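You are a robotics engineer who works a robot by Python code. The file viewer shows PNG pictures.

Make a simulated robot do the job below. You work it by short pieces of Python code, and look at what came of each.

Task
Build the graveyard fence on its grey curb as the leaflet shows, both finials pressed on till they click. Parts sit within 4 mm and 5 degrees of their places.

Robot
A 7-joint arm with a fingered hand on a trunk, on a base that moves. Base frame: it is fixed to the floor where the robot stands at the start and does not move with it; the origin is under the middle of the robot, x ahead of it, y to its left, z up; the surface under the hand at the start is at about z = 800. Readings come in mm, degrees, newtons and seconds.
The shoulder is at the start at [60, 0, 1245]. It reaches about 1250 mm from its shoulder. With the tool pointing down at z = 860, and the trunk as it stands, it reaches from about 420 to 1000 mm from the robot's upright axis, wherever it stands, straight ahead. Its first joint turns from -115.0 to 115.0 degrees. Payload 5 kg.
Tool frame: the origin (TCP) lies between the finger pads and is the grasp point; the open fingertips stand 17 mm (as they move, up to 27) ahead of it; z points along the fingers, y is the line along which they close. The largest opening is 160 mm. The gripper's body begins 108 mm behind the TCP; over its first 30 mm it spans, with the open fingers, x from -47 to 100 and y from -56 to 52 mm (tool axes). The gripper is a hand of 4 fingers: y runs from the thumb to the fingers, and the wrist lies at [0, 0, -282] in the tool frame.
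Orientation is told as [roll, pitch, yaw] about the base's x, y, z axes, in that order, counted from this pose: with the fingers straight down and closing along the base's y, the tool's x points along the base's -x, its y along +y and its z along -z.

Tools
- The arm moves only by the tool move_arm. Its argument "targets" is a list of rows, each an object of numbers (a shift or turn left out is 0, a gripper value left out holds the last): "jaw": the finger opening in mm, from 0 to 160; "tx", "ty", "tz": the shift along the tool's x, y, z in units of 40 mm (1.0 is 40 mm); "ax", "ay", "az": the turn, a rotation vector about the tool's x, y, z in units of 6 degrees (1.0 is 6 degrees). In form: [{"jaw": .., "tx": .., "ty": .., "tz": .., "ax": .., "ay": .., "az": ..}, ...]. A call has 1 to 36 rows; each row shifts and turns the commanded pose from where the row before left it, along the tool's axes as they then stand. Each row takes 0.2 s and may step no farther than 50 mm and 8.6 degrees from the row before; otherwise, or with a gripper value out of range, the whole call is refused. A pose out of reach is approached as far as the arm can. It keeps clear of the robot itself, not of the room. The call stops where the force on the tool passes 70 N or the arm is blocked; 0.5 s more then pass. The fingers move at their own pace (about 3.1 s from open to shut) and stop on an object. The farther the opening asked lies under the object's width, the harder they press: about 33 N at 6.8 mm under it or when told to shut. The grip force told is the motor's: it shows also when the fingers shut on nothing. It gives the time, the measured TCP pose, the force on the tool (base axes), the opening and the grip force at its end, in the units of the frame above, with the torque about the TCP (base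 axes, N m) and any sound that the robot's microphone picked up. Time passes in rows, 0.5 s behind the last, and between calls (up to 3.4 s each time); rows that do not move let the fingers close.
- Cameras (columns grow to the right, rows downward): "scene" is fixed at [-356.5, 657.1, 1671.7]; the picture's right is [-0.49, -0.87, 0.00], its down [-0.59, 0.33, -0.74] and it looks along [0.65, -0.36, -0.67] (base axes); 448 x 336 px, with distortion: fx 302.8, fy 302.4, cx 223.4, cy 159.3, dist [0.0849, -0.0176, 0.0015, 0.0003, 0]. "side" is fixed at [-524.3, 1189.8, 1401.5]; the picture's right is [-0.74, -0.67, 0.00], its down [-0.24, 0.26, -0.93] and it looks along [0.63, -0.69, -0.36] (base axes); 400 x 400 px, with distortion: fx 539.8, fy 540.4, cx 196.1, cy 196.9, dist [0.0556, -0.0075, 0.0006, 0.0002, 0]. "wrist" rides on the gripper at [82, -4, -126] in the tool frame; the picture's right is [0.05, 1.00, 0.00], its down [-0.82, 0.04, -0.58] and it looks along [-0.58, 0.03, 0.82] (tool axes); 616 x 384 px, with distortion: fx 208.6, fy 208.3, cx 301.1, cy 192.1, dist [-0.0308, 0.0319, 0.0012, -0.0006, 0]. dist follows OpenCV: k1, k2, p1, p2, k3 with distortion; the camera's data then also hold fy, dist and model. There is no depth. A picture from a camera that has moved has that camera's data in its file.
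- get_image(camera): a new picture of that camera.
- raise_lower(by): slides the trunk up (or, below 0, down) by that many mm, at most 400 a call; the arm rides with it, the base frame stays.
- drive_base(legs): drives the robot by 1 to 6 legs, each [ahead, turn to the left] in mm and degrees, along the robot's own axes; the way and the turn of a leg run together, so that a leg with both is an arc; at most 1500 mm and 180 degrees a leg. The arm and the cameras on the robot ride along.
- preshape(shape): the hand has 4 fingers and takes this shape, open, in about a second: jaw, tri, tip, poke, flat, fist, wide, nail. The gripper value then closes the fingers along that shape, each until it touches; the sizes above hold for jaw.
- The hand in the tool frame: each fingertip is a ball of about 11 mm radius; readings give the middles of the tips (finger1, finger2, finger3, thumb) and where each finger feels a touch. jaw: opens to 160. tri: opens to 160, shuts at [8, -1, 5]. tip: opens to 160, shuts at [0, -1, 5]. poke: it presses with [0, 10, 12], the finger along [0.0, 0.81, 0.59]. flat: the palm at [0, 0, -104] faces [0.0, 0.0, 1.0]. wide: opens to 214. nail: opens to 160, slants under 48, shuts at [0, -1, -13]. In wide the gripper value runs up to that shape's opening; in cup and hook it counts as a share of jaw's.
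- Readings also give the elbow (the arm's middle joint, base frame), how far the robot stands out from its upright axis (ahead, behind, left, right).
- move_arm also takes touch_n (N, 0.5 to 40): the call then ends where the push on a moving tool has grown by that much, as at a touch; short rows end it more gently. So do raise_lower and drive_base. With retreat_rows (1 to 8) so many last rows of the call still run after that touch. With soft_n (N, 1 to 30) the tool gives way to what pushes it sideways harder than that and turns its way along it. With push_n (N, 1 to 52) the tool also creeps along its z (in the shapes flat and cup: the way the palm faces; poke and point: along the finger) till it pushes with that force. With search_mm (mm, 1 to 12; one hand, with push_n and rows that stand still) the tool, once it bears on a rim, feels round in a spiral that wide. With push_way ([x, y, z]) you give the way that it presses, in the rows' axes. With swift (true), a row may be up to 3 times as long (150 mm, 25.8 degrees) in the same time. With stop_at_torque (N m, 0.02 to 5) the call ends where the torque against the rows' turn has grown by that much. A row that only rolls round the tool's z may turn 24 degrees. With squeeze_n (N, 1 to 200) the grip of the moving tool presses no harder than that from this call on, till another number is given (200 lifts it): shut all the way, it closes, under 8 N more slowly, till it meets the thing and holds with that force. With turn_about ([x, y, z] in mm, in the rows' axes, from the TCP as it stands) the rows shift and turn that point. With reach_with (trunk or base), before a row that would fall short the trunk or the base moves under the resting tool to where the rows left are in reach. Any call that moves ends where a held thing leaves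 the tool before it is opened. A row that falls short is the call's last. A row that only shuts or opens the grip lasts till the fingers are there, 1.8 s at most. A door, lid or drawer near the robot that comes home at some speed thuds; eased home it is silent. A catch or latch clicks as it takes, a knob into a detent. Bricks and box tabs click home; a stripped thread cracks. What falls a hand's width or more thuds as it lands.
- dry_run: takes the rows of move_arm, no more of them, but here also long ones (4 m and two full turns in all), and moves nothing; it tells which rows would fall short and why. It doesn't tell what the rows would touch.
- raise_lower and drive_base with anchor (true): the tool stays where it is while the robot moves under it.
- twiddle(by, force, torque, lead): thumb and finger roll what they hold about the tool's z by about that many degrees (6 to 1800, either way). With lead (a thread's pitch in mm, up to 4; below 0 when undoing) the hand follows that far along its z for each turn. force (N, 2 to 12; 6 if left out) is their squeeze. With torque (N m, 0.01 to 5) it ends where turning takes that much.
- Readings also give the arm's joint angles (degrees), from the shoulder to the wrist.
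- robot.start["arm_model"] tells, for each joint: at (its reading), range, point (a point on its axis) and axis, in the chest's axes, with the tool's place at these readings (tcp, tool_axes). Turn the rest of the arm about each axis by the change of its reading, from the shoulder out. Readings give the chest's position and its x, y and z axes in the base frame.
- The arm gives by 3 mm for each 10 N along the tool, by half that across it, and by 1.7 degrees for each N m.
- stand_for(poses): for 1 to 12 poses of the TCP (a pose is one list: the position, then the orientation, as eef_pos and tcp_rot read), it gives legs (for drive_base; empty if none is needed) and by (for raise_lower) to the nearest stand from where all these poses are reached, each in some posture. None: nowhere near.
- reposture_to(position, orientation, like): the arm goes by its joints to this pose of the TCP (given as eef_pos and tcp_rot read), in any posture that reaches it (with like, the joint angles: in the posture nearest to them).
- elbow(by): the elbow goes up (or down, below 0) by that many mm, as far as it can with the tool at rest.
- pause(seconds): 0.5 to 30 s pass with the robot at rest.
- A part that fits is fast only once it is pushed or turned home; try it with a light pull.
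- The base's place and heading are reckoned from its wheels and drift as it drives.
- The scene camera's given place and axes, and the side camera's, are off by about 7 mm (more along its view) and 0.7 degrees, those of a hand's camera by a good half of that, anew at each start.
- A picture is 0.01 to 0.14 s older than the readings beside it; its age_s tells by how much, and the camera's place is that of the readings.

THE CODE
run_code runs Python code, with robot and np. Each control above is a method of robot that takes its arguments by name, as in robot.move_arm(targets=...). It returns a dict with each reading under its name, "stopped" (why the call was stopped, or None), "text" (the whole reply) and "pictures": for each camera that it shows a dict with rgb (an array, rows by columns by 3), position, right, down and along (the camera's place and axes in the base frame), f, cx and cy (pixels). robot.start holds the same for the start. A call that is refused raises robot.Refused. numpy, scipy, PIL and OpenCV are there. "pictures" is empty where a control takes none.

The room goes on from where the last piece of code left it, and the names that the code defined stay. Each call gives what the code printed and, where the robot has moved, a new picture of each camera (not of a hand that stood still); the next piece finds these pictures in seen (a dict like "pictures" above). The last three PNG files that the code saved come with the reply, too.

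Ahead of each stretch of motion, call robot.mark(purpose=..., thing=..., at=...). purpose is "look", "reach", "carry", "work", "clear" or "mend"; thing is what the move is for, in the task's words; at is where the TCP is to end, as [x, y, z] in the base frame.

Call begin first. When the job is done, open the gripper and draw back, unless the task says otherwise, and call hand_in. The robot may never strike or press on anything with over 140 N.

Request:
begin()

```text
The code runs in /workdir/runs/start0.
t: 0.0
eef_pos: [453.9, 445.1, 1111.5]
tcp_rot: [-0.1, 0.0, 0.0]
contact_force: [0.6, -0.1, -0.5]
wrist_torque: [-0.02, -0.03, 0.01]
gripper_width: 160.0
grip_force: 0.0
shape: jaw
fingertips: [[30.0, 89.6, 6.9], [0.8, 90.4, 6.7], [-29.2, 89.8, 6.7], [-0.3, -92.3, 4.2]]
joint angles: [-29.8, 24.9, 23.0, 111.5, -13.2, 46.2, -30.0]
elbow: [264.9, 139.7, 1683.1]
trunk travel left (down, up): [-600.0, 390.0]
robot x, y, heading: [0.2, 1.7, 0.1]
stands out: [519.0, 310.0, 547.0, 350.0]
chest position: [-0.7, 1.3, 1244.9]
chest axes: [[1.0, 0.0, -0.0001], [0.0, 1.0, -0.0002], [0.0001, 0.0002, 1.0]]
at 0 s; pictures: scene, wrist, side
```

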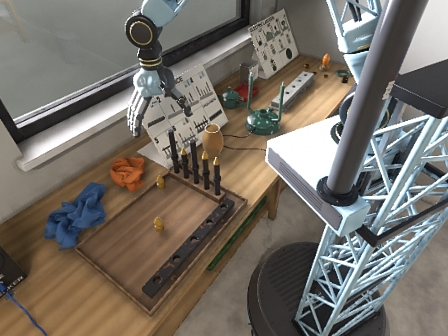

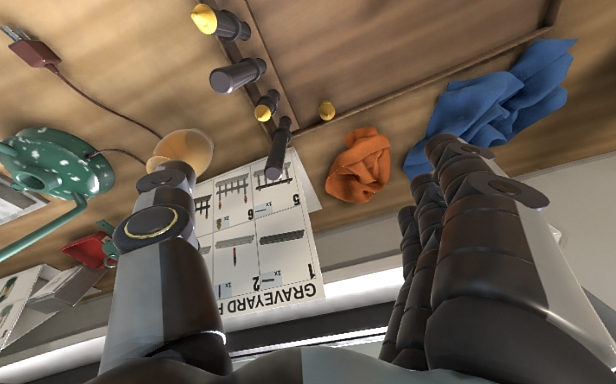

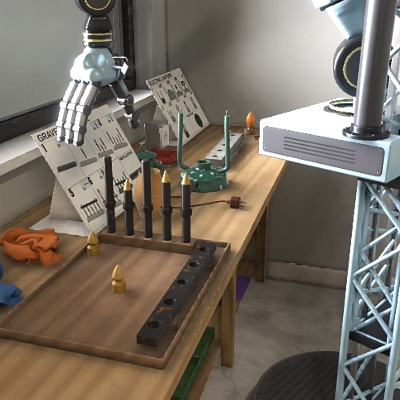

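```python
import numpy as np, cv2, os
from PIL import Image
print(os.getcwd())
print(robot.start.keys())
for k,v in robot.start['pictures'].items():
    print(k, {a:(b if a!='rgb' else b.shape) for a,b in v.items()})
print(robot.start['arm_model'])
def save(img,name,box=None,s=3):
    im=Image.fromarray(img)
    if box: im=im.crop(box)
    im=im.resize((int(im.width*s),int(im.height*s)),Image.LANCZOS)
    im.save(name)
P=robot.start['pictures']
save(P['scene']['rgb'],'a.png',(50,50,320,330),4)
save(P['side']['rgb'],'b.png',(0,100,280,400),4)
save(P['wrist']['rgb'][::-1,::-1].copy(),'c.png',(200,30,480,384),3.5)
```

```text
/workdir/runs/start0
dict_keys(['stopped', 'text', 't', 'eef_pos', 'tcp_rot', 'contact_force', 'wrist_torque', 'gripper_width', 'grip_force', 'shape', 'fingertips', 'joint angles', 'elbow', 'trunk travel left (down, up)', 'robot x, y, heading', 'stands out', 'chest position', 'chest axes', 'pictures', 'arm_model'])
scene {'position': array([-356.5,  657.1, 1671.7]), 'right': array([-0.4877, -0.873 ,  0.    ]), 'down': array([-0.5859,  0.3273, -0.7414]), 'along': array([ 0.6472, -0.3616, -0.6711]), 'f': 302.8, 'cx': 223.4, 'cy': 159.3, 'fy': 302.4, 'dist': array([ 0.0849, -0.0176,  0.0015,  0.0003,  0.    ]), 'model': 'radial', 'age_s': 0.072, 'rgb': (336, 448, 3)}
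wrist {'position': array([ 374.1,  441. , 1236.5]), 'right': array([-0.0517,  0.9987, -0.0012]), 'down': array([0.8152, 0.043 , 0.5777]), 'along': array([ 0.5769,  0.0288, -0.8163]), 'f': 208.6, 'cx': 301.1, 'cy': 192.1, 'fy': 208.3, 'dist': array([-0.0308,  0.0319,  0.0012, -0.0006,  0.    ]), 'model': 'radial', 'age_s': 0.048, 'rgb': (384, 616, 3)}
side {'position': array([-524.3, 1189.8, 1401.5]), 'right': array([-0.7381, -0.6747,  0.    ]), 'down': array([-0.2397,  0.2622, -0.9348]), 'along': array([ 0.6307, -0.6899, -0.3552]), 'f': 539.8, 'cx': 196.1, 'cy': 196.9, 'fy': 540.4, 'dist': array([ 0.0556, -0.0075,  0.0006,  0.0002,  0.    ]), 'model': 'radial', 'age_s': 0.077, 'rgb': (400, 400, 3)}
{'at': [-29.77, 24.85, 22.95, 111.51, -13.17, 46.15, -30.0], 'range': [[-112.0, 112.0], [-18.0, 155.0], [-147.0, 147.0], [2.0, 147.0], [-164.0, 164.0], [-115.0, 115.0], [-172.0, 172.0]], 'point': [[59.9, -0.3, -99.9], [59.9, -0.3, 0.1], [114.6, 30.9, 136.0], [265.0, 136.3, 436.4], [341.3, 248.7, 364.6], [454.4, 444.4, 147.6], [454.4, 444.4, 77.6]], 'axis': [[0.0001, 0.0002, -1.0], [-0.4965, 0.868, 0.0002], [0.3648, 0.2085, 0.9075], [-0.7644, 0.6236, 0.164], [0.361, 0.6246, -0.6926], [-0.866, 0.5, -0.0004], [0.0005, 0.0, -1.0]], 'slides': [False, False, False, False, False, False, False], 'tcp': [454.5, 444.4, -134.1], 'tool_axes': [[-1.0, 0.0, -0.0005], [0.0, 1.0, 0.0], [0.0005, 0.0, -1.0]]}
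at 0 s; pictures: a.png, b.png, c.png
```

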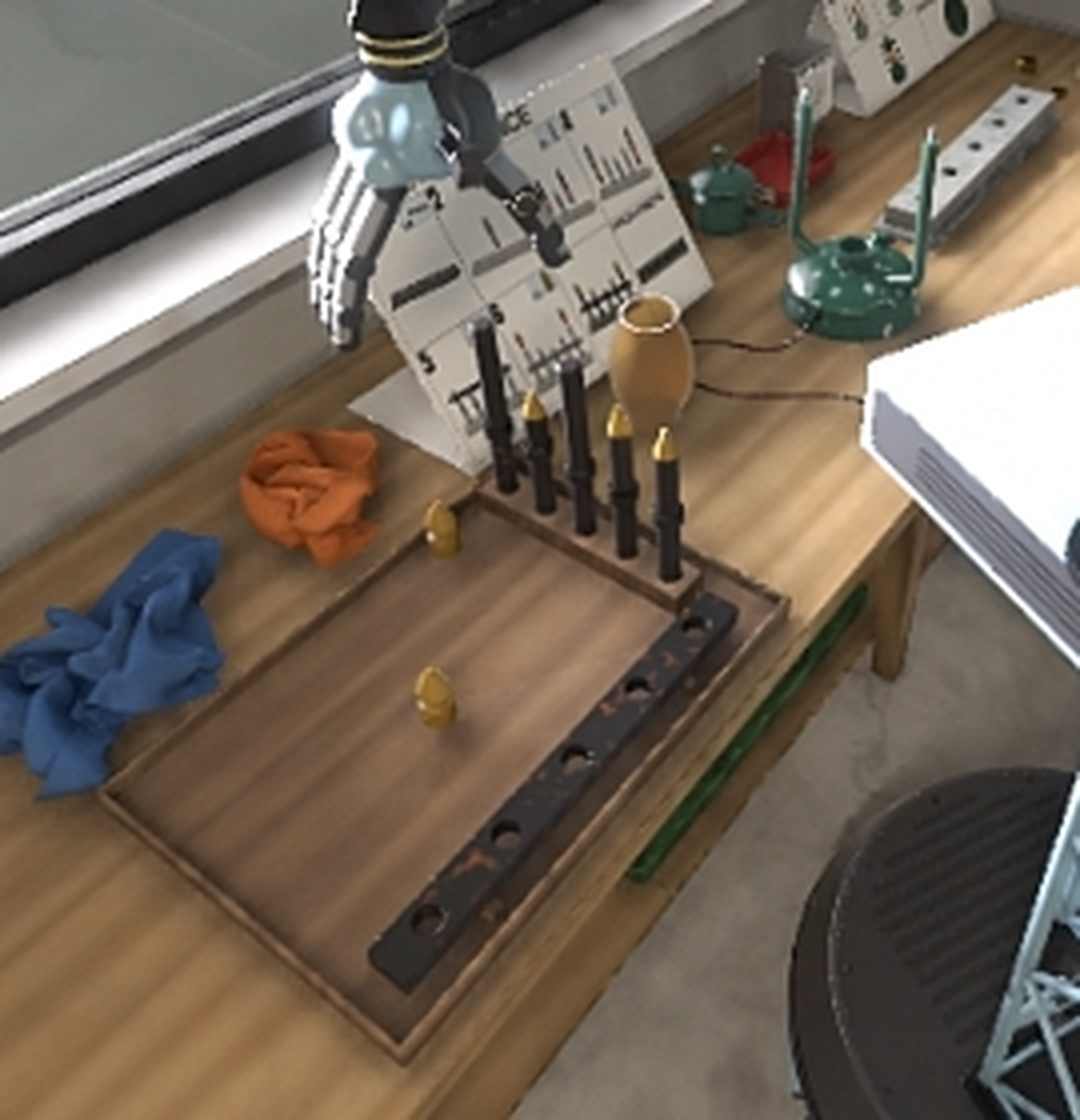

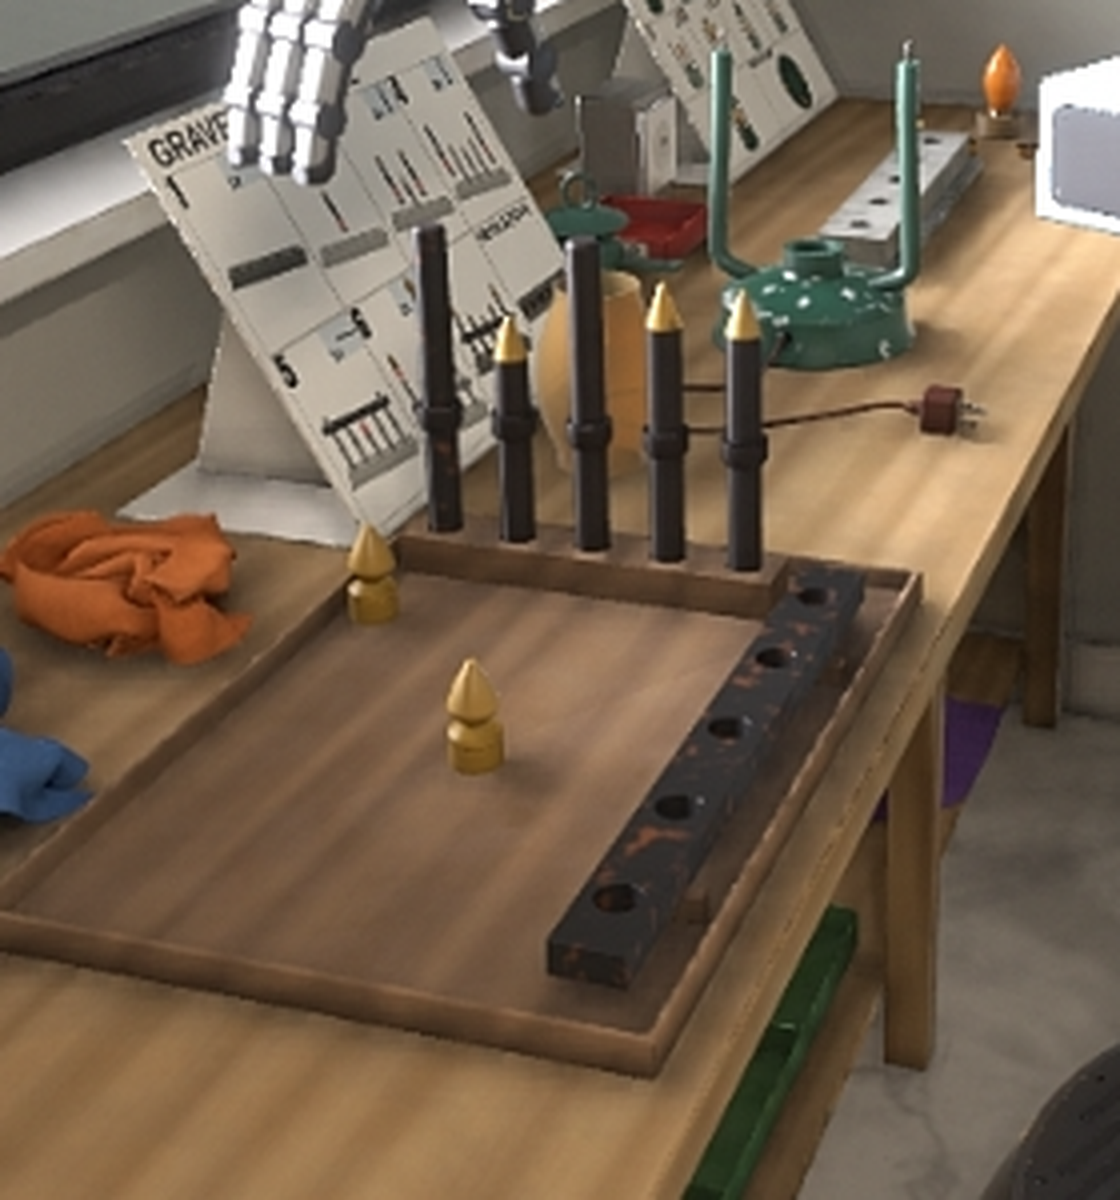

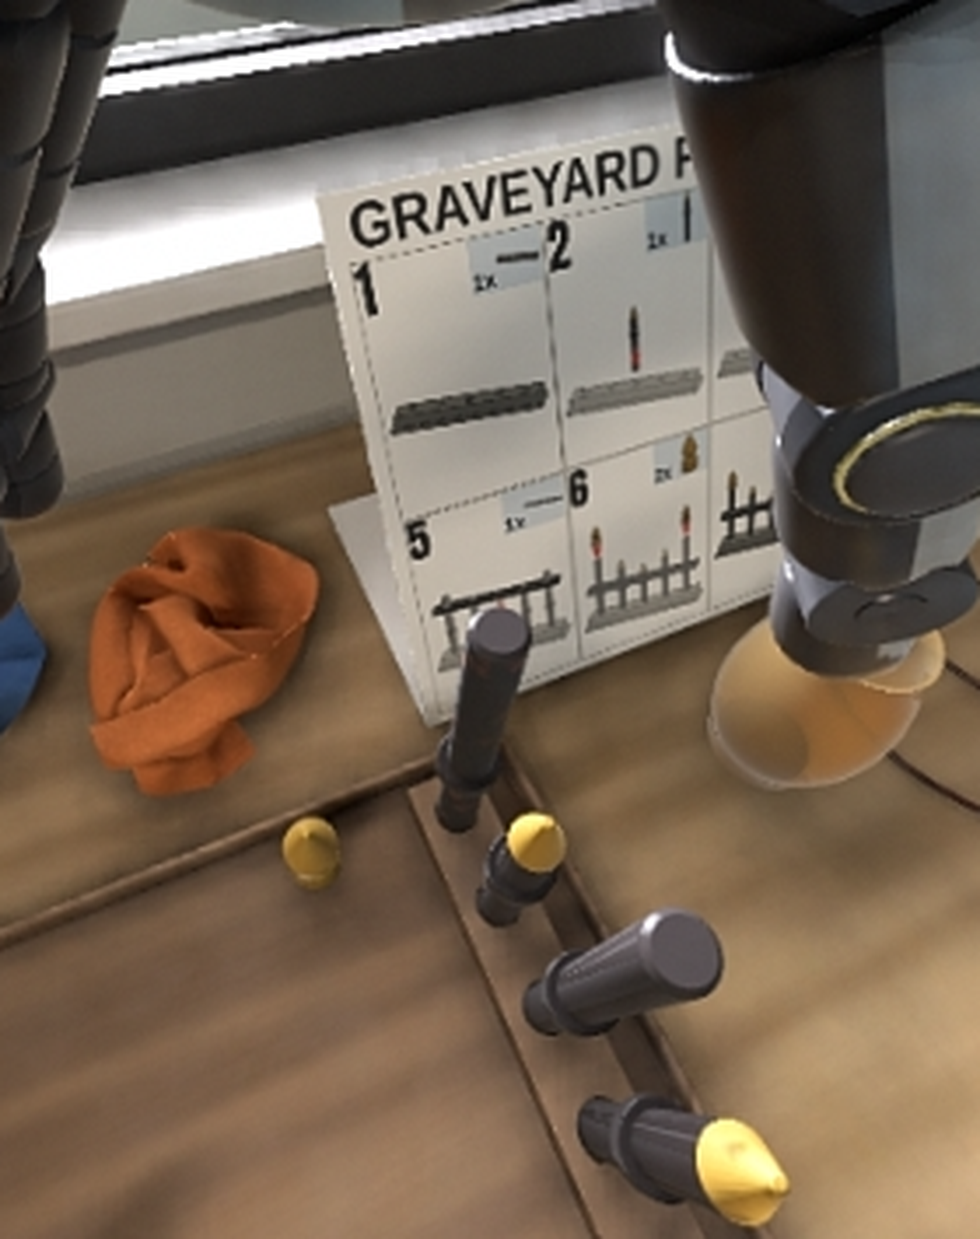

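```python
from scipy.spatial.transform import Rotation as Rot
from scipy.optimize import least_squares
def K(c): return np.array([[c['f'],0,c['cx']],[0,c.get('fy',c['f']),c['cy']],[0,0,1.]])
def Rc(c):
    M=np.array([c['right'],c['down'],c['along']],float)
    u,s,vt=np.linalg.svd(M); return u@vt
def proj(c,X):
    X=np.atleast_2d(np.array(X,float))
    p=(X-c['position'])@Rc(c).T
    uv,_=cv2.projectPoints(p,np.zeros(3),np.zeros(3),K(c),np.array(c['dist'],float))
    return uv.reshape(-1,2)
def ray(c,uv):
    n=cv2.undistortPointsIter(np.array(uv,float).reshape(1,1,2),K(c),np.array(c['dist'],float),None,None,(3,100,1e-9)).ravel()
    d=Rc(c).T@np.array([n[0],n[1],1]); return d/np.linalg.norm(d)
def onz(c,uv,z):
    d=ray(c,uv); p=np.array(c['position']); return p+d*(z-p[2])/d[2]
def tri(obs):
    A=np.zeros((3,3));b=np.zeros(3)
    for c,uv in obs:
        d=ray(c,uv); M=np.eye(3)-np.outer(d,d); A+=M; b+=M@c['position']
    X=np.linalg.solve(A,b)
    return X,[np.round(proj(c,X)[0]-uv,1) for c,uv in obs]
np.set_printoptions(precision=1,suppress=True)
S,D,W=P['scene'],P['side'],P['wrist']
fs=lambda x,y:(50+x/4-.5,50+y/4-.5)
fd=lambda x,y:(x/4-.5,100+y/4-.5)
fw=lambda x,y:(616-(200+x/3.5)-.5,384-(30+y/3.5)-.5)
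pts={'post1top':((480,324),(428,229),(500,631)),
'pk1tip':((532,388),(508,313),(544,828)),
'post2top':((568,365),(582,242),(682,952)),
'pk2tip':((618,403),(661,281),(786,1187)),
'pk3tip':((664,426),(742,288),None),
'fin1tip':((439,499),(366,522),(307,832)),
'fin2tip':((430,666),(471,657),None),
'railh1':((696,624),(815,596),None),
'railh2':((638,686),(771,657),None),
'railh3':((575,756),(725,728),None),
'railh4':((505,834),(673,806),None),
'railh5':((428,918),(614,897),None),
'post1base':((507,487),(446,525),(455,815)),
'pk3base':((671,573),(744,565),None),
'traycorner':((403,1046),(655,1040),None),
'traycorner2':((789,601),(920,573),None),
'curbh_a':((949,172),(860,224),None),
'curbh_b':((975,146),(879,201),None),
'curbh_c':((998,122),(897,179),None),
'curbh_e':((1021,100),(932,141),None),
'leafTL':(None,(122,140),(317,193)),
'leafBL':((473,474),(372,548),(428,726)),
'leafTR':((610,55),(431,17),None),
'lampL':((804,90),(720,50),None),
'lampR':((931,130),(907,42),None),
'glass':((648,312),(598,280),None),
}
for k,(a,b,c) in pts.items():
    o=[]
    if a:o.append((S,fs(*a)))
    if b:o.append((D,fd(*b)))
    if c:o.append((W,fw(*c)))
    print(k,*tri(o))
save(S['rgb'],'a.png',(200,0,360,140),7)
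save(D['rgb'],'b.png',(130,60,290,220),7)
save(D['rgb'],'c.png',(20,90,170,250),7)
```

```text
post1top [ 492.1  406.7 1027.1] [array([-1.4,  0.2]), array([-1.7, -0.6]), array([-6.6, -4.1])]
pk1tip [444.5 385.2 977.6] [array([-2.1,  0.6]), array([-1.1, -0.1]), array([-7.9, -3.1])]
post2top [ 401.9  362.1 1025.1] [array([-1.1,  0.5]), array([-1.3,  0.4]), array([-8.4, -3.3])]
pk2tip [ 356.3  339.2 1005.4] [array([-1.4,  0.9]), array([-0.7,  0.3]), array([-9.7, -3.4])]
pk3tip [ 313.3  312.7 1005. ] [array([0.1, 0. ]), array([-0.1, -0.1])]
fin1tip [467.2 482.4 865.9] [array([-2.5,  0.4]), array([-0.5, -0.9]), array([-5.2, -2.7])]
fin2tip [290.6 546.3 859.9] [array([-0.1, -0.1]), array([0.2, 0.1])]
railh1 [244.2 322.2 829.2] [array([-0.3, -0.2]), array([0.5, 0.2])]
railh2 [209.7 397.7 830.2] [array([-0.3, -0.3]), array([0.6, 0.3])]
railh3 [173.9 472.3 830.3] [array([-0.3, -0.2]), array([0.5, 0.3])]
railh4 [137.4 546.8 832.3] [array([-0.3, -0.3]), array([0.6, 0.3])]
railh5 [104.5 618.3 831.1] [array([-0.2, -0.2]), array([0.3, 0.2])]
post1base [489.4 407.5 829.4] [array([-2., -0.]), array([-1.1,  0.1]), array([-4.7, -2.9])]
pk3base [312.8 310.8 823.3] [array([-0.3, -0.3]), array([0.6, 0.3])]
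traycorner [ 37.8 660.1 812. ] [array([0.4, 0.3]), array([-0.7, -0.4])]
traycorner2 [239.  227.8 812.2] [array([-0.5, -0.3]), array([0.8, 0.3])]
curbh_a [ 845.6 -429.9  773. ] [array([-1. , -0.8]), array([1.6, 0.8])]
curbh_b [ 889.5 -512.3  771.6] [array([-1. , -0.7]), array([1.6, 0.8])]
curbh_c [ 926.9 -586.4  774. ] [array([-0.9, -0.7]), array([1.4, 0.7])]
curbh_e [ 885.4 -588.1  825.1] [array([-0.4, -0.3]), array([0.7, 0.3])]
leafTL [ 682.5  491.5 1068.4] [array([-1.2, -1.8]), array([-1.1, -3.7])]
leafBL [551.8 422.4 800.7] [array([-1.9,  0.2]), array([-1.6, -0.5]), array([-4.5, -2.9])]
leafTR [ 869.    89.3 1056.7] [array([-0.6, -0.6]), array([1. , 0.8])]
lampL [ 727.   -93.6 1025.8] [array([0.4, 0.4]), array([-0.6, -0.4])]
lampR [ 554.3 -135.5 1047.5] [array([-0.5, -0.4]), array([0.7, 0.4])]
glass [554.3 205.6 930.9] [array([-0.2, -0.2]), array([0.4, 0.2])]
at 0 s; pictures: a.png, b.png, c.png
```

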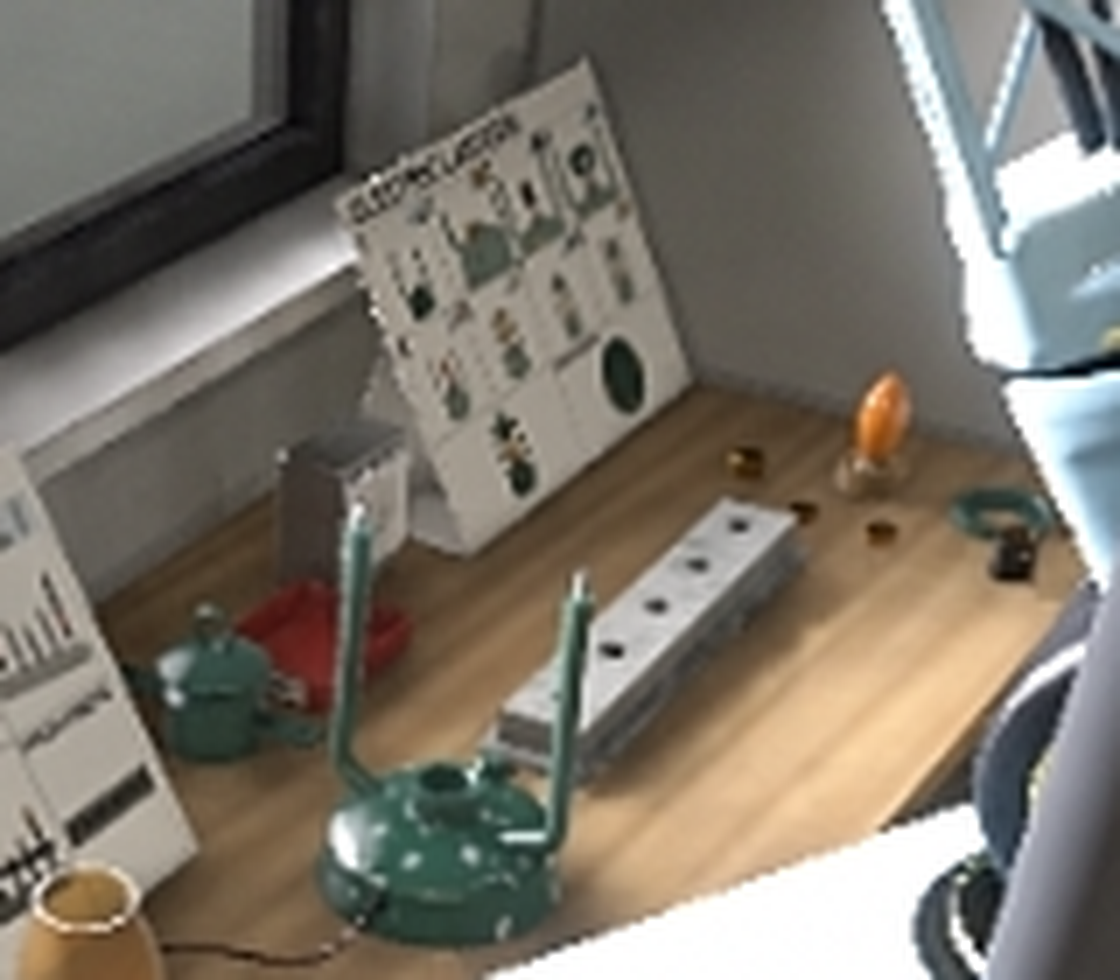

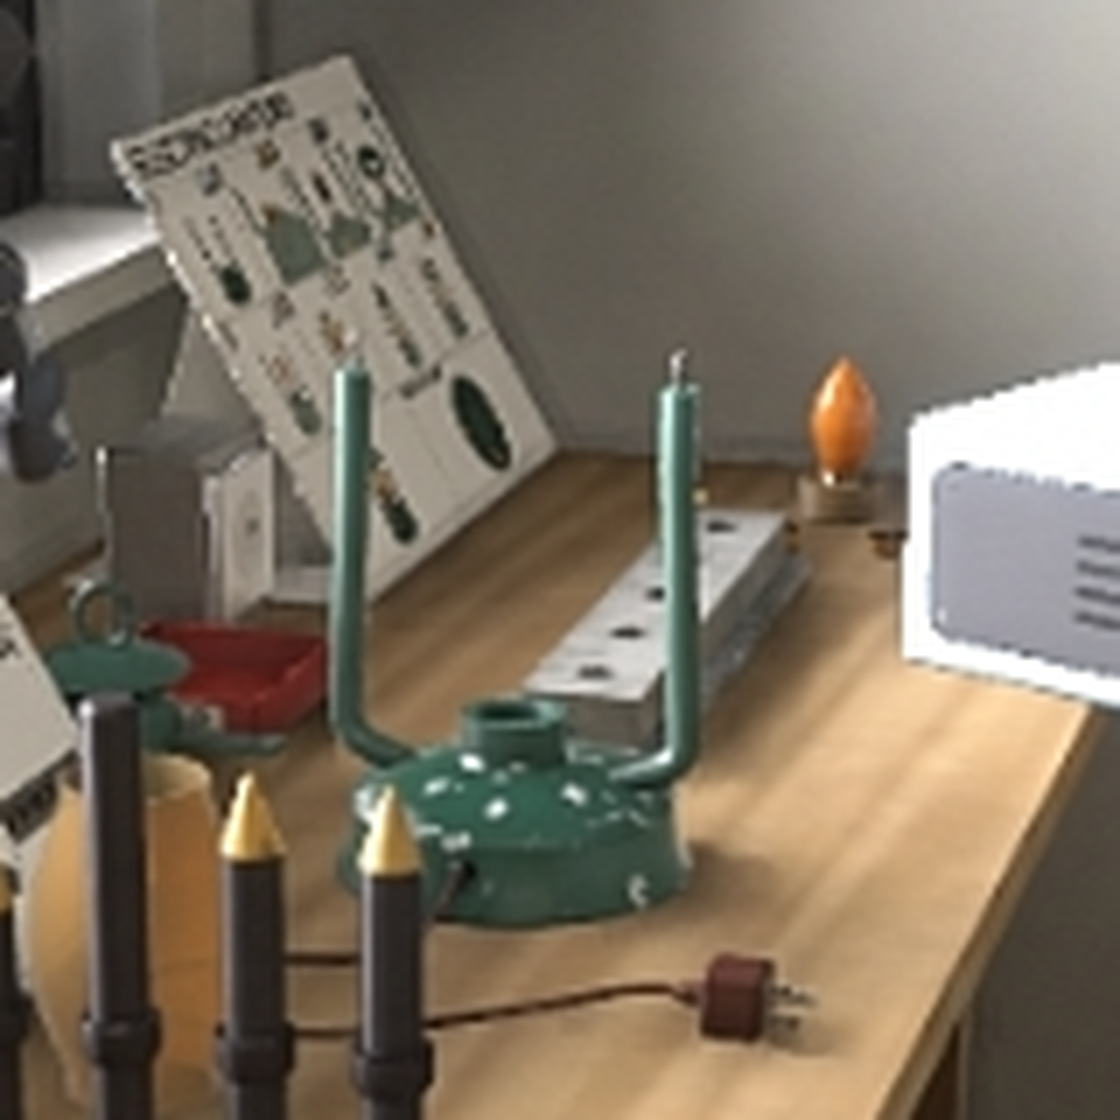

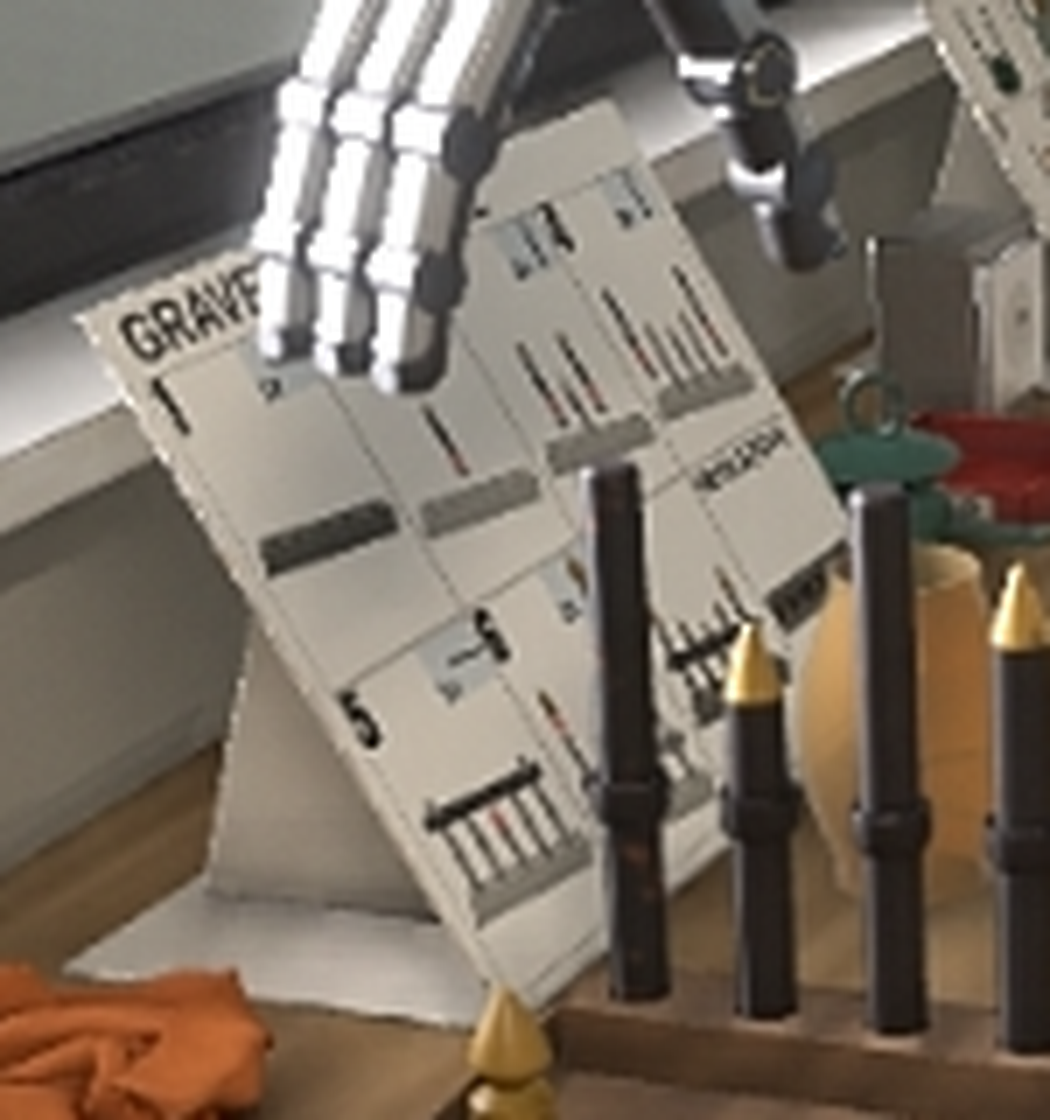

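```python
fa=lambda x,y:(200+x/7-.5,y/7-.5)
fb=lambda x,y:(130+x/7-.5,60+y/7-.5)
for z in (830,840,850):
    print(z,[onz(S,fa(*p),z)[:2] for p in [(612,650),(656,605),(697,564),(738,525)]])
    print(z,[onz(D,fb(*p),z)[:2] for p in [(593,672),(627,632),(657,594),(722,526)]])
print('h2',tri([(S,fa(612,650)),(D,fb(627,632))]))
print('h3',tri([(S,fa(656,605)),(D,fb(657,594))]))
print('h5',tri([(S,fa(738,525)),(D,fb(722,526))]))
print('corner',tri([(S,fa(497,712)),(D,fb(524,690))]))
save(S['rgb'],'a.png',None,3)
save(D['rgb'],'b.png',None,3)
print(robot.stand_for(poses=[[174,472,825,0,0,-64],[313,311,985,0,0,0],[290,546,820,0,0,0],[467,482,820,0,0,0],[870,-570,1010,0,0,-64],[870,-570,1100,0,0,-64],[730,-280,1010,0,0,-64]]))
```

```text
830 [array([ 761. , -362.5]), array([ 799.8, -436.3]), array([ 836.9, -508. ]), array([ 873.3, -581.3])]
830 [array([ 733.6, -286.4]), array([ 770.4, -358.1]), array([ 808.9, -430.3]), array([ 879.8, -577.5])]
840 [array([ 747.7, -350.4]), array([ 786.1, -423.3]), array([ 822.7, -494.1]), array([ 858.7, -566.6])]
840 [array([ 711.6, -260.6]), array([ 747.8, -331. ]), array([ 785.6, -401.9]), array([ 855.2, -546.6])]
850 [array([ 734.4, -338.3]), array([ 772.4, -410.3]), array([ 808.6, -480.3]), array([ 844. , -551.9])]
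850 [array([ 689.6, -234.8]), array([ 725.1, -304. ]), array([ 762.2, -373.6]), array([ 830.7, -515.7])]
h2 (array([ 774.2, -369.1,  824.8]), [array([-0.7, -0.5]), array([1.1, 0.6])])
h3 (array([ 815.5, -445.2,  823.5]), [array([-0.7, -0.5]), array([1.1, 0.6])])
h5 (array([ 884.5, -588.4,  825.5]), [array([-0.5, -0.3]), array([0.7, 0.4])])
corner (array([ 730.7, -230.2,  832.1]), [array([-0.3, -0.2]), array([0.4, 0.3])])
{'stopped': None, 'text': 'legs: [[0.0, -33.7], [270.4, 0.0], [0.0, 33.7]]\nby: 0.0', 'legs': [[0.0, -33.7], [270.4, 0.0], [0.0, 33.7]], 'by': 0.0, 'pictures': {}}
at 0 s; pictures: scene, wrist, side, a.png, b.png
```

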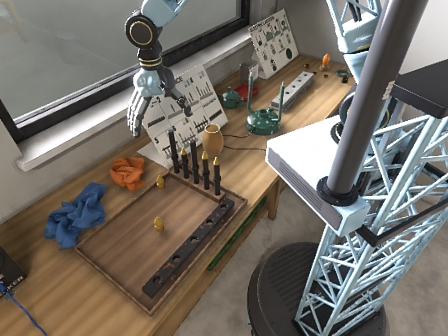

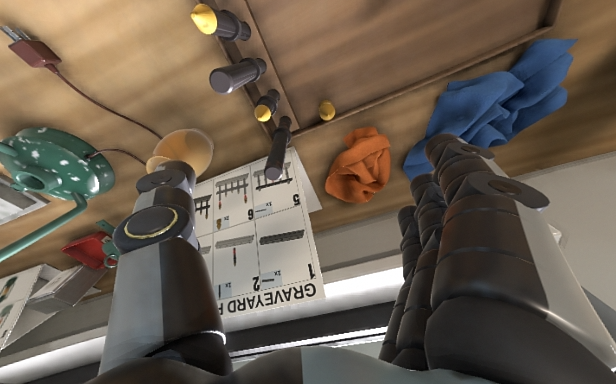

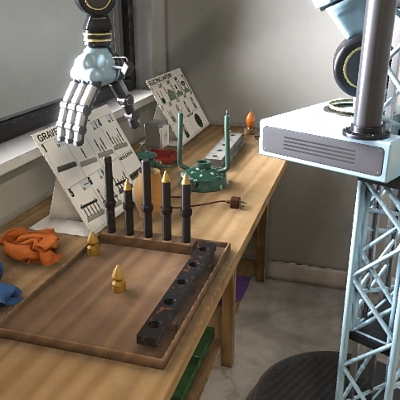

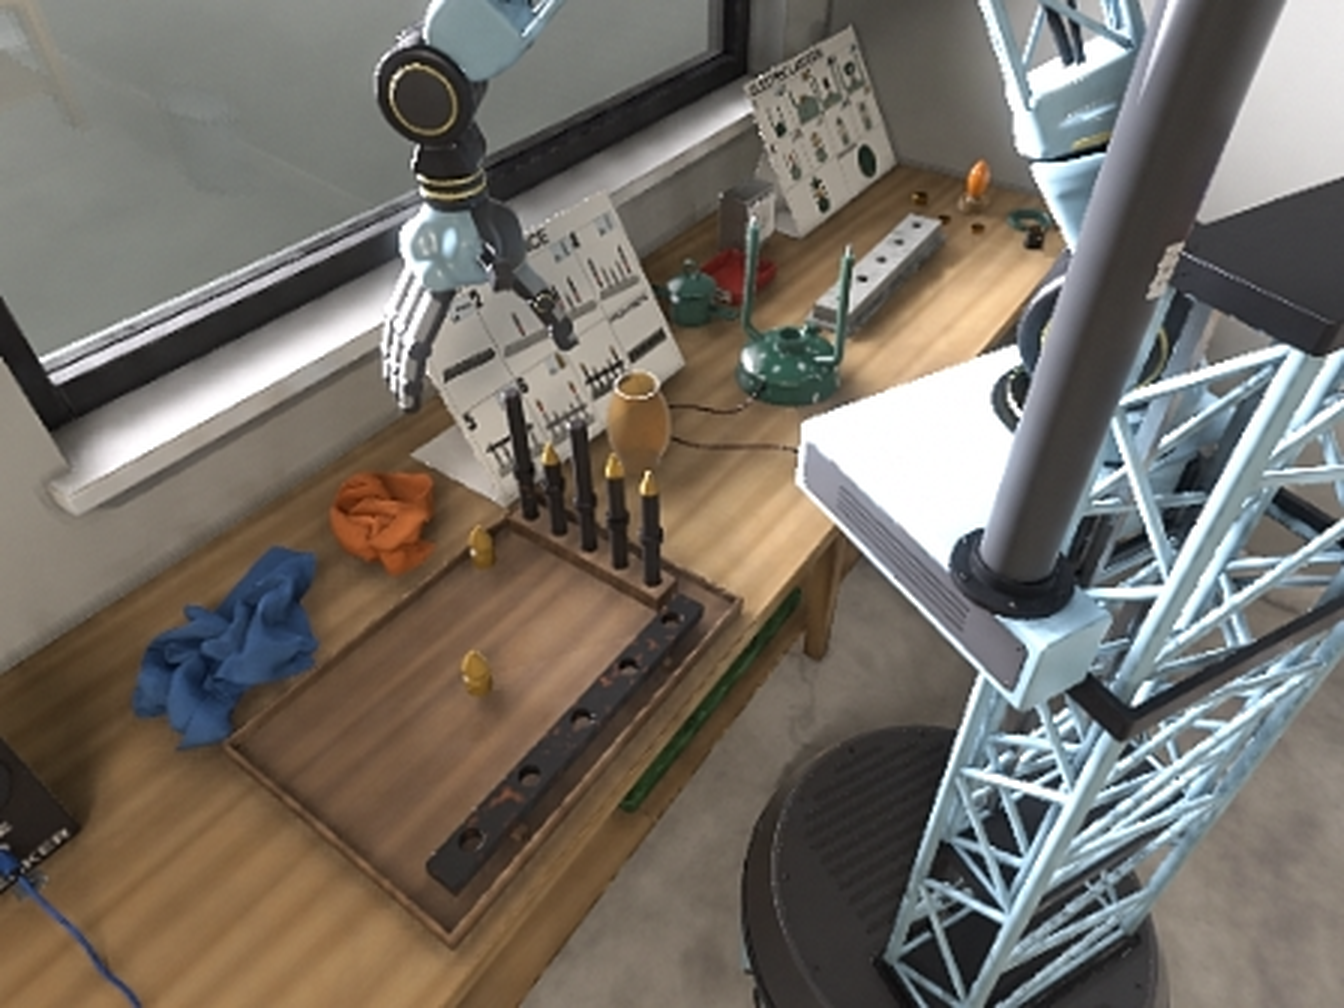

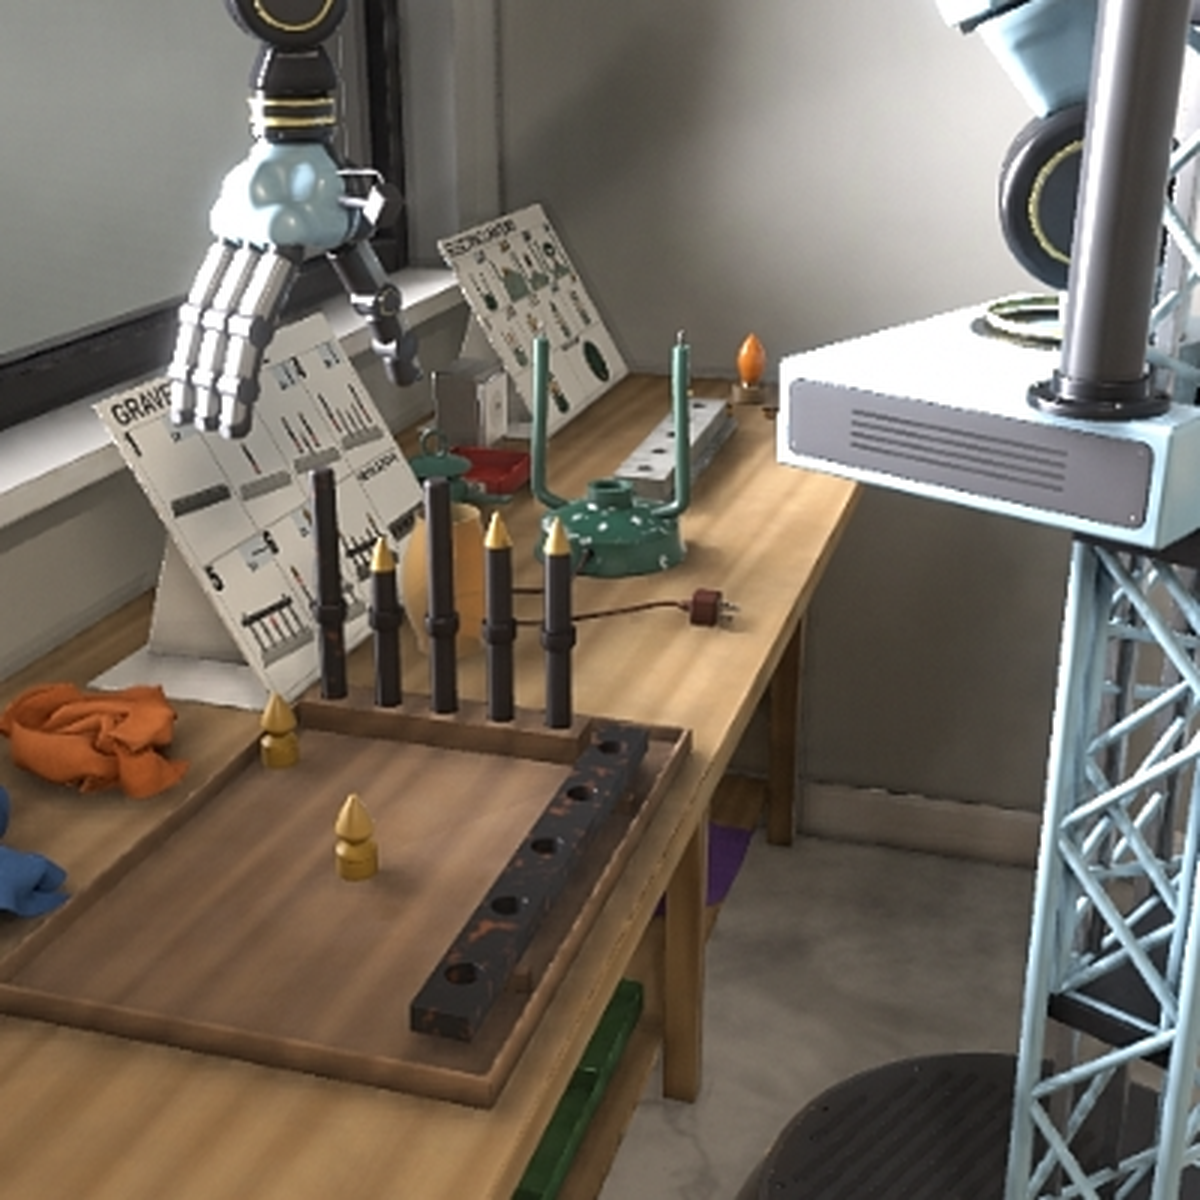

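```python
f3=lambda x,y:(x/3-.5,y/3-.5)
n_=np.array([np.cos(np.radians(26)),np.sin(np.radians(26))]); u_=np.array([n_[1],-n_[0]])
def un(p): return np.array([p[:2]@u_,p[:2]@n_,p[2]])
for nm,a,b in [('leg',(818,658),(692,1101)),('chestFLtop',(803,425),(780,360)),('chestFLbot',(797,483),(777,462)),('chestBLbot',(1020,712),(1158,548)),('green',(800,590),(642,985))]:
    X,e=tri([(S,f3(*a)),(D,f3(*b))]); print(nm,X,un(X),e)
for p in [(497,1006),(700,680),(815,540),(1020,300)]: print('edge',un(onz(S,f3(*p),800)))
for p in [(420,1195),(700,795),(855,492)]: print('edge',un(onz(D,f3(*p),800)))
for z in (100,150,200,250):
    print(z,[np.linalg.norm(onz(S,f3(*p),z)[:2]).round() for p in [(900,728),(745,880),(790,775),(1155,950)]],[np.linalg.norm(onz(D,f3(*p),z)[:2]).round() for p in [(1000,1053),(860,1082),(775,1160)]])

R0=np.diag([-1.,1,-1])
def Rof(rpy): return Rot.from_euler('xyz',rpy,degrees=True).as_matrix()@R0
def rpyof(R): return Rot.from_matrix(R@R0.T).as_euler('xyz',degrees=True)
def row(p0,Ra,p1,Rb):
    d=Ra.T@(np.array(p1,float)-p0)/40; r=np.degrees(Rot.from_matrix(Ra.T@Rb).as_rotvec())/6
    return dict(tx=float(d[0]),ty=float(d[1]),tz=float(d[2]),ax=float(r[0]),ay=float(r[1]),az=float(r[2]))
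p0=np.array(robot.start['eef_pos']);Ra=Rof(robot.start['tcp_rot'])
for tgt in [(873,-581,1010),(837,-508,1010),(800,-436,1010)]:
    r=robot.dry_run(targets=[row(p0,Ra,(700,0,1250),Rof([0,0,-30])),row(np.array([700,0,1250.]),Rof([0,0,-30]),tgt,Rof([0,0,-64]))])
    print(r['text'])
```

```text
leg [ 600.1 -255.2  -34.2] [492.4 427.6 -34.2] [array([-0.8, -0.6]), array([1.5, 0.6])]
chestFLtop [ 167.7  223.6 1135.8] [-127.5  248.8 1135.8] [array([-0.2, -0.2]), array([0.3, 0.2])]
chestFLbot [ 170.9  218.5 1056.5] [-121.5  249.4 1056.5] [array([-0., -0.]), array([0., 0.])]
chestBLbot [-130.6  223.1 1059.4] [-257.7  -19.6 1059.4] [array([-0.1, -0.1]), array([0.2, 0. ])]
green [ 692.7 -255.5  107.1] [533.3 510.6 107.1] [array([-0.7, -0.5]), array([1.3, 0.6])]
edge [-593.5  256.5  800. ]
edge [-219.   295.2  800. ]
edge [ 53.9 292.6 800. ]
edge [796.6 278.5 800. ]
edge [-661.8  331.5  800. ]
edge [-186.4  288.2  800. ]
edge [649.4 280.4 800. ]
100 [np.float64(381.0), np.float64(286.0), np.float64(328.0), np.float64(373.0)] [np.float64(536.0), np.float64(470.0), np.float64(377.0)]
150 [np.float64(347.0), np.float64(284.0), np.float64(308.0), np.float64(350.0)] [np.float64(466.0), np.float64(409.0), np.float64(333.0)]
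200 [np.float64(314.0), np.float64(284.0), np.float64(290.0), np.float64(328.0)] [np.float64(396.0), np.float64(349.0), np.float64(295.0)]
250 [np.float64(281.0), np.float64(287.0), np.float64(274.0), np.float64(308.0)] [np.float64(326.0), np.float64(292.0), np.float64(265.0)]
would fall short: row 2 (row 2: the arm is stretched; short by 53.0 mm and 2.0 degrees; no clear posture reaches the last pose from here; it does with the base 200.0 mm ahead and 0.0 to the left; it does with the tool turned by [-10.0, -28.0, 0.0] degrees about the base axes; with reach_with the robot looks for a place from which the rows are in reach)
fingertips at the last pose, as now bent (base frame): [[941.0, -515.0, 1001.0], [955.0, -542.0, 1001.0], [968.0, -569.0, 1001.0], [791.0, -622.0, 1004.0]]
every row is in reach
fingertips at the last pose, as now bent (base frame): [[905.0, -442.0, 1001.0], [919.0, -469.0, 1001.0], [932.0, -496.0, 1001.0], [755.0, -548.0, 1004.0]]
every row is in reach
fingertips at the last pose, as now bent (base frame): [[868.0, -370.0, 1001.0], [882.0, -397.0, 1001.0], [895.0, -424.0, 1001.0], [718.0, -477.0, 1004.0]]
at 0 s; pictures: scene, wrist, side
```

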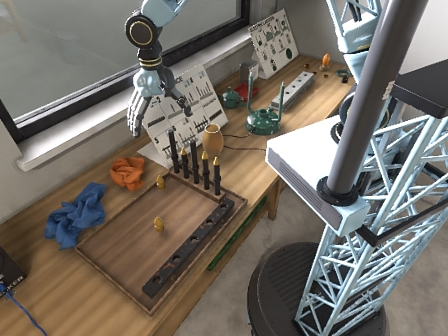

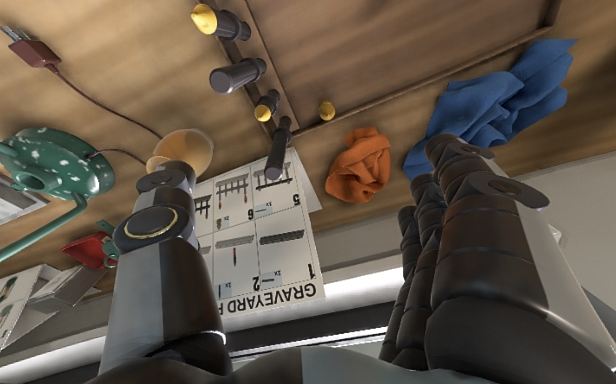

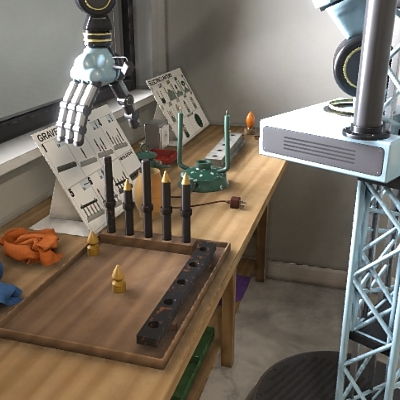

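```python
LOG=[]   # wrist pictures with the pose they were taken at
def keep(r,tag):
    global last
    last=r
    pics=r['pictures']
    if 'wrist' not in pics:
        pics=dict(pics); pics['wrist']=robot.get_image(camera='wrist')['pictures']['wrist']
    LOG.append(dict(tag=tag,p=np.array(r['eef_pos']),R=Rof(r['tcp_rot']),w=pics['wrist'],pics=pics,tips=np.array(r['fingertips']),r={k:v for k,v in r.items() if k!='pictures'}))
    print(len(LOG)-1,tag,r['text'])
keep(robot.start,'start')
robot.mark(purpose='reach',thing='short middle picket (base to a stand that reaches tray and curb)',at=[427,353,1111])
r=robot.drive_base(legs=[[0,-62]]); keep(r,'leg1')
if not r['stopped']:
    r=robot.drive_base(legs=[[220,0]]); keep(r,'leg2')
save(LOG[1]['w']['rgb'][::-1,::-1].copy(),'a.png',None,2.5)
save(LOG[-1]['w']['rgb'][::-1,::-1].copy(),'b.png',None,2.5)
```

```text
0 start t: 0.0
eef_pos: [453.9, 445.1, 1111.5]
tcp_rot: [-0.1, 0.0, 0.0]
contact_force: [0.6, -0.1, -0.5]
wrist_torque: [-0.02, -0.03, 0.01]
gripper_width: 160.0
grip_force: 0.0
shape: jaw
fingertips: [[30.0, 89.6, 6.9], [0.8, 90.4, 6.7], [-29.2, 89.8, 6.7], [-0.3, -92.3, 4.2]]
joint angles: [-29.8, 24.9, 23.0, 111.5, -13.2, 46.2, -30.0]
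elbow: [264.9, 139.7, 1683.1]
trunk travel left (down, up): [-600.0, 390.0]
robot x, y, heading: [0.2, 1.7, 0.1]
stands out: [519.0, 310.0, 547.0, 350.0]
chest position: [-0.7, 1.3, 1244.9]
chest axes: [[1.0, 0.0, -0.0001], [0.0, 1.0, -0.0002], [0.0001, 0.0002, 1.0]]
1 leg1 t: 3.3
eef_pos: [598.6, -212.0, 1110.0]
tcp_rot: [0.0, 0.0, -64.0]
contact_force: [-0.5, 0.1, 0.7]
wrist_torque: [-0.03, 0.01, -0.03]
gripper_width: 160.0
grip_force: 0.1
shape: jaw
fingertips: [[30.2, 89.3, 5.9], [-0.2, 89.7, 5.2], [-30.2, 89.3, 6.5], [-0.3, -92.3, 4.2]]
joint angles: [-29.8, 24.8, 23.0, 111.5, -13.1, 46.2, -30.0]
elbow: [240.2, -178.6, 1681.8]
trunk travel left (down, up): [-600.0, 390.0]
robot x, y, heading: [0.5, 1.6, -64.1]
stands out: [518.0, 310.0, 548.0, 350.0]
chest position: [-0.4, 1.5, 1244.9]
chest axes: [[0.4389, -0.8985, 0.0002], [0.8985, 0.4389, -0.0004], [0.0003, 0.0004, 1.0]]
2 leg2 t: 5.0
eef_pos: [694.7, -411.5, 1110.7]
tcp_rot: [0.0, 0.0, -64.1]
contact_force: [-0.2, 1.4, 0.0]
wrist_torque: [-0.02, 0.02, -0.01]
gripper_width: 160.0
grip_force: 0.1
shape: jaw
fingertips: [[30.2, 89.3, 5.9], [-0.2, 89.7, 5.2], [-30.2, 89.3, 6.5], [-0.3, -92.3, 4.2]]
joint angles: [-29.8, 24.8, 23.0, 111.5, -13.1, 46.2, -30.0]
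elbow: [335.2, -378.8, 1678.4]
trunk travel left (down, up): [-600.0, 390.0]
robot x, y, heading: [99.0, -195.2, -64.2]
stands out: [518.0, 310.0, 548.0, 350.0]
chest position: [95.2, -198.2, 1244.0]
chest axes: [[0.436, -0.8999, 0.0006], [0.8999, 0.436, -0.0003], [0.0, 0.0006, 1.0]]
at 5 s; pictures: scene, wrist, side, a.png, b.png
```

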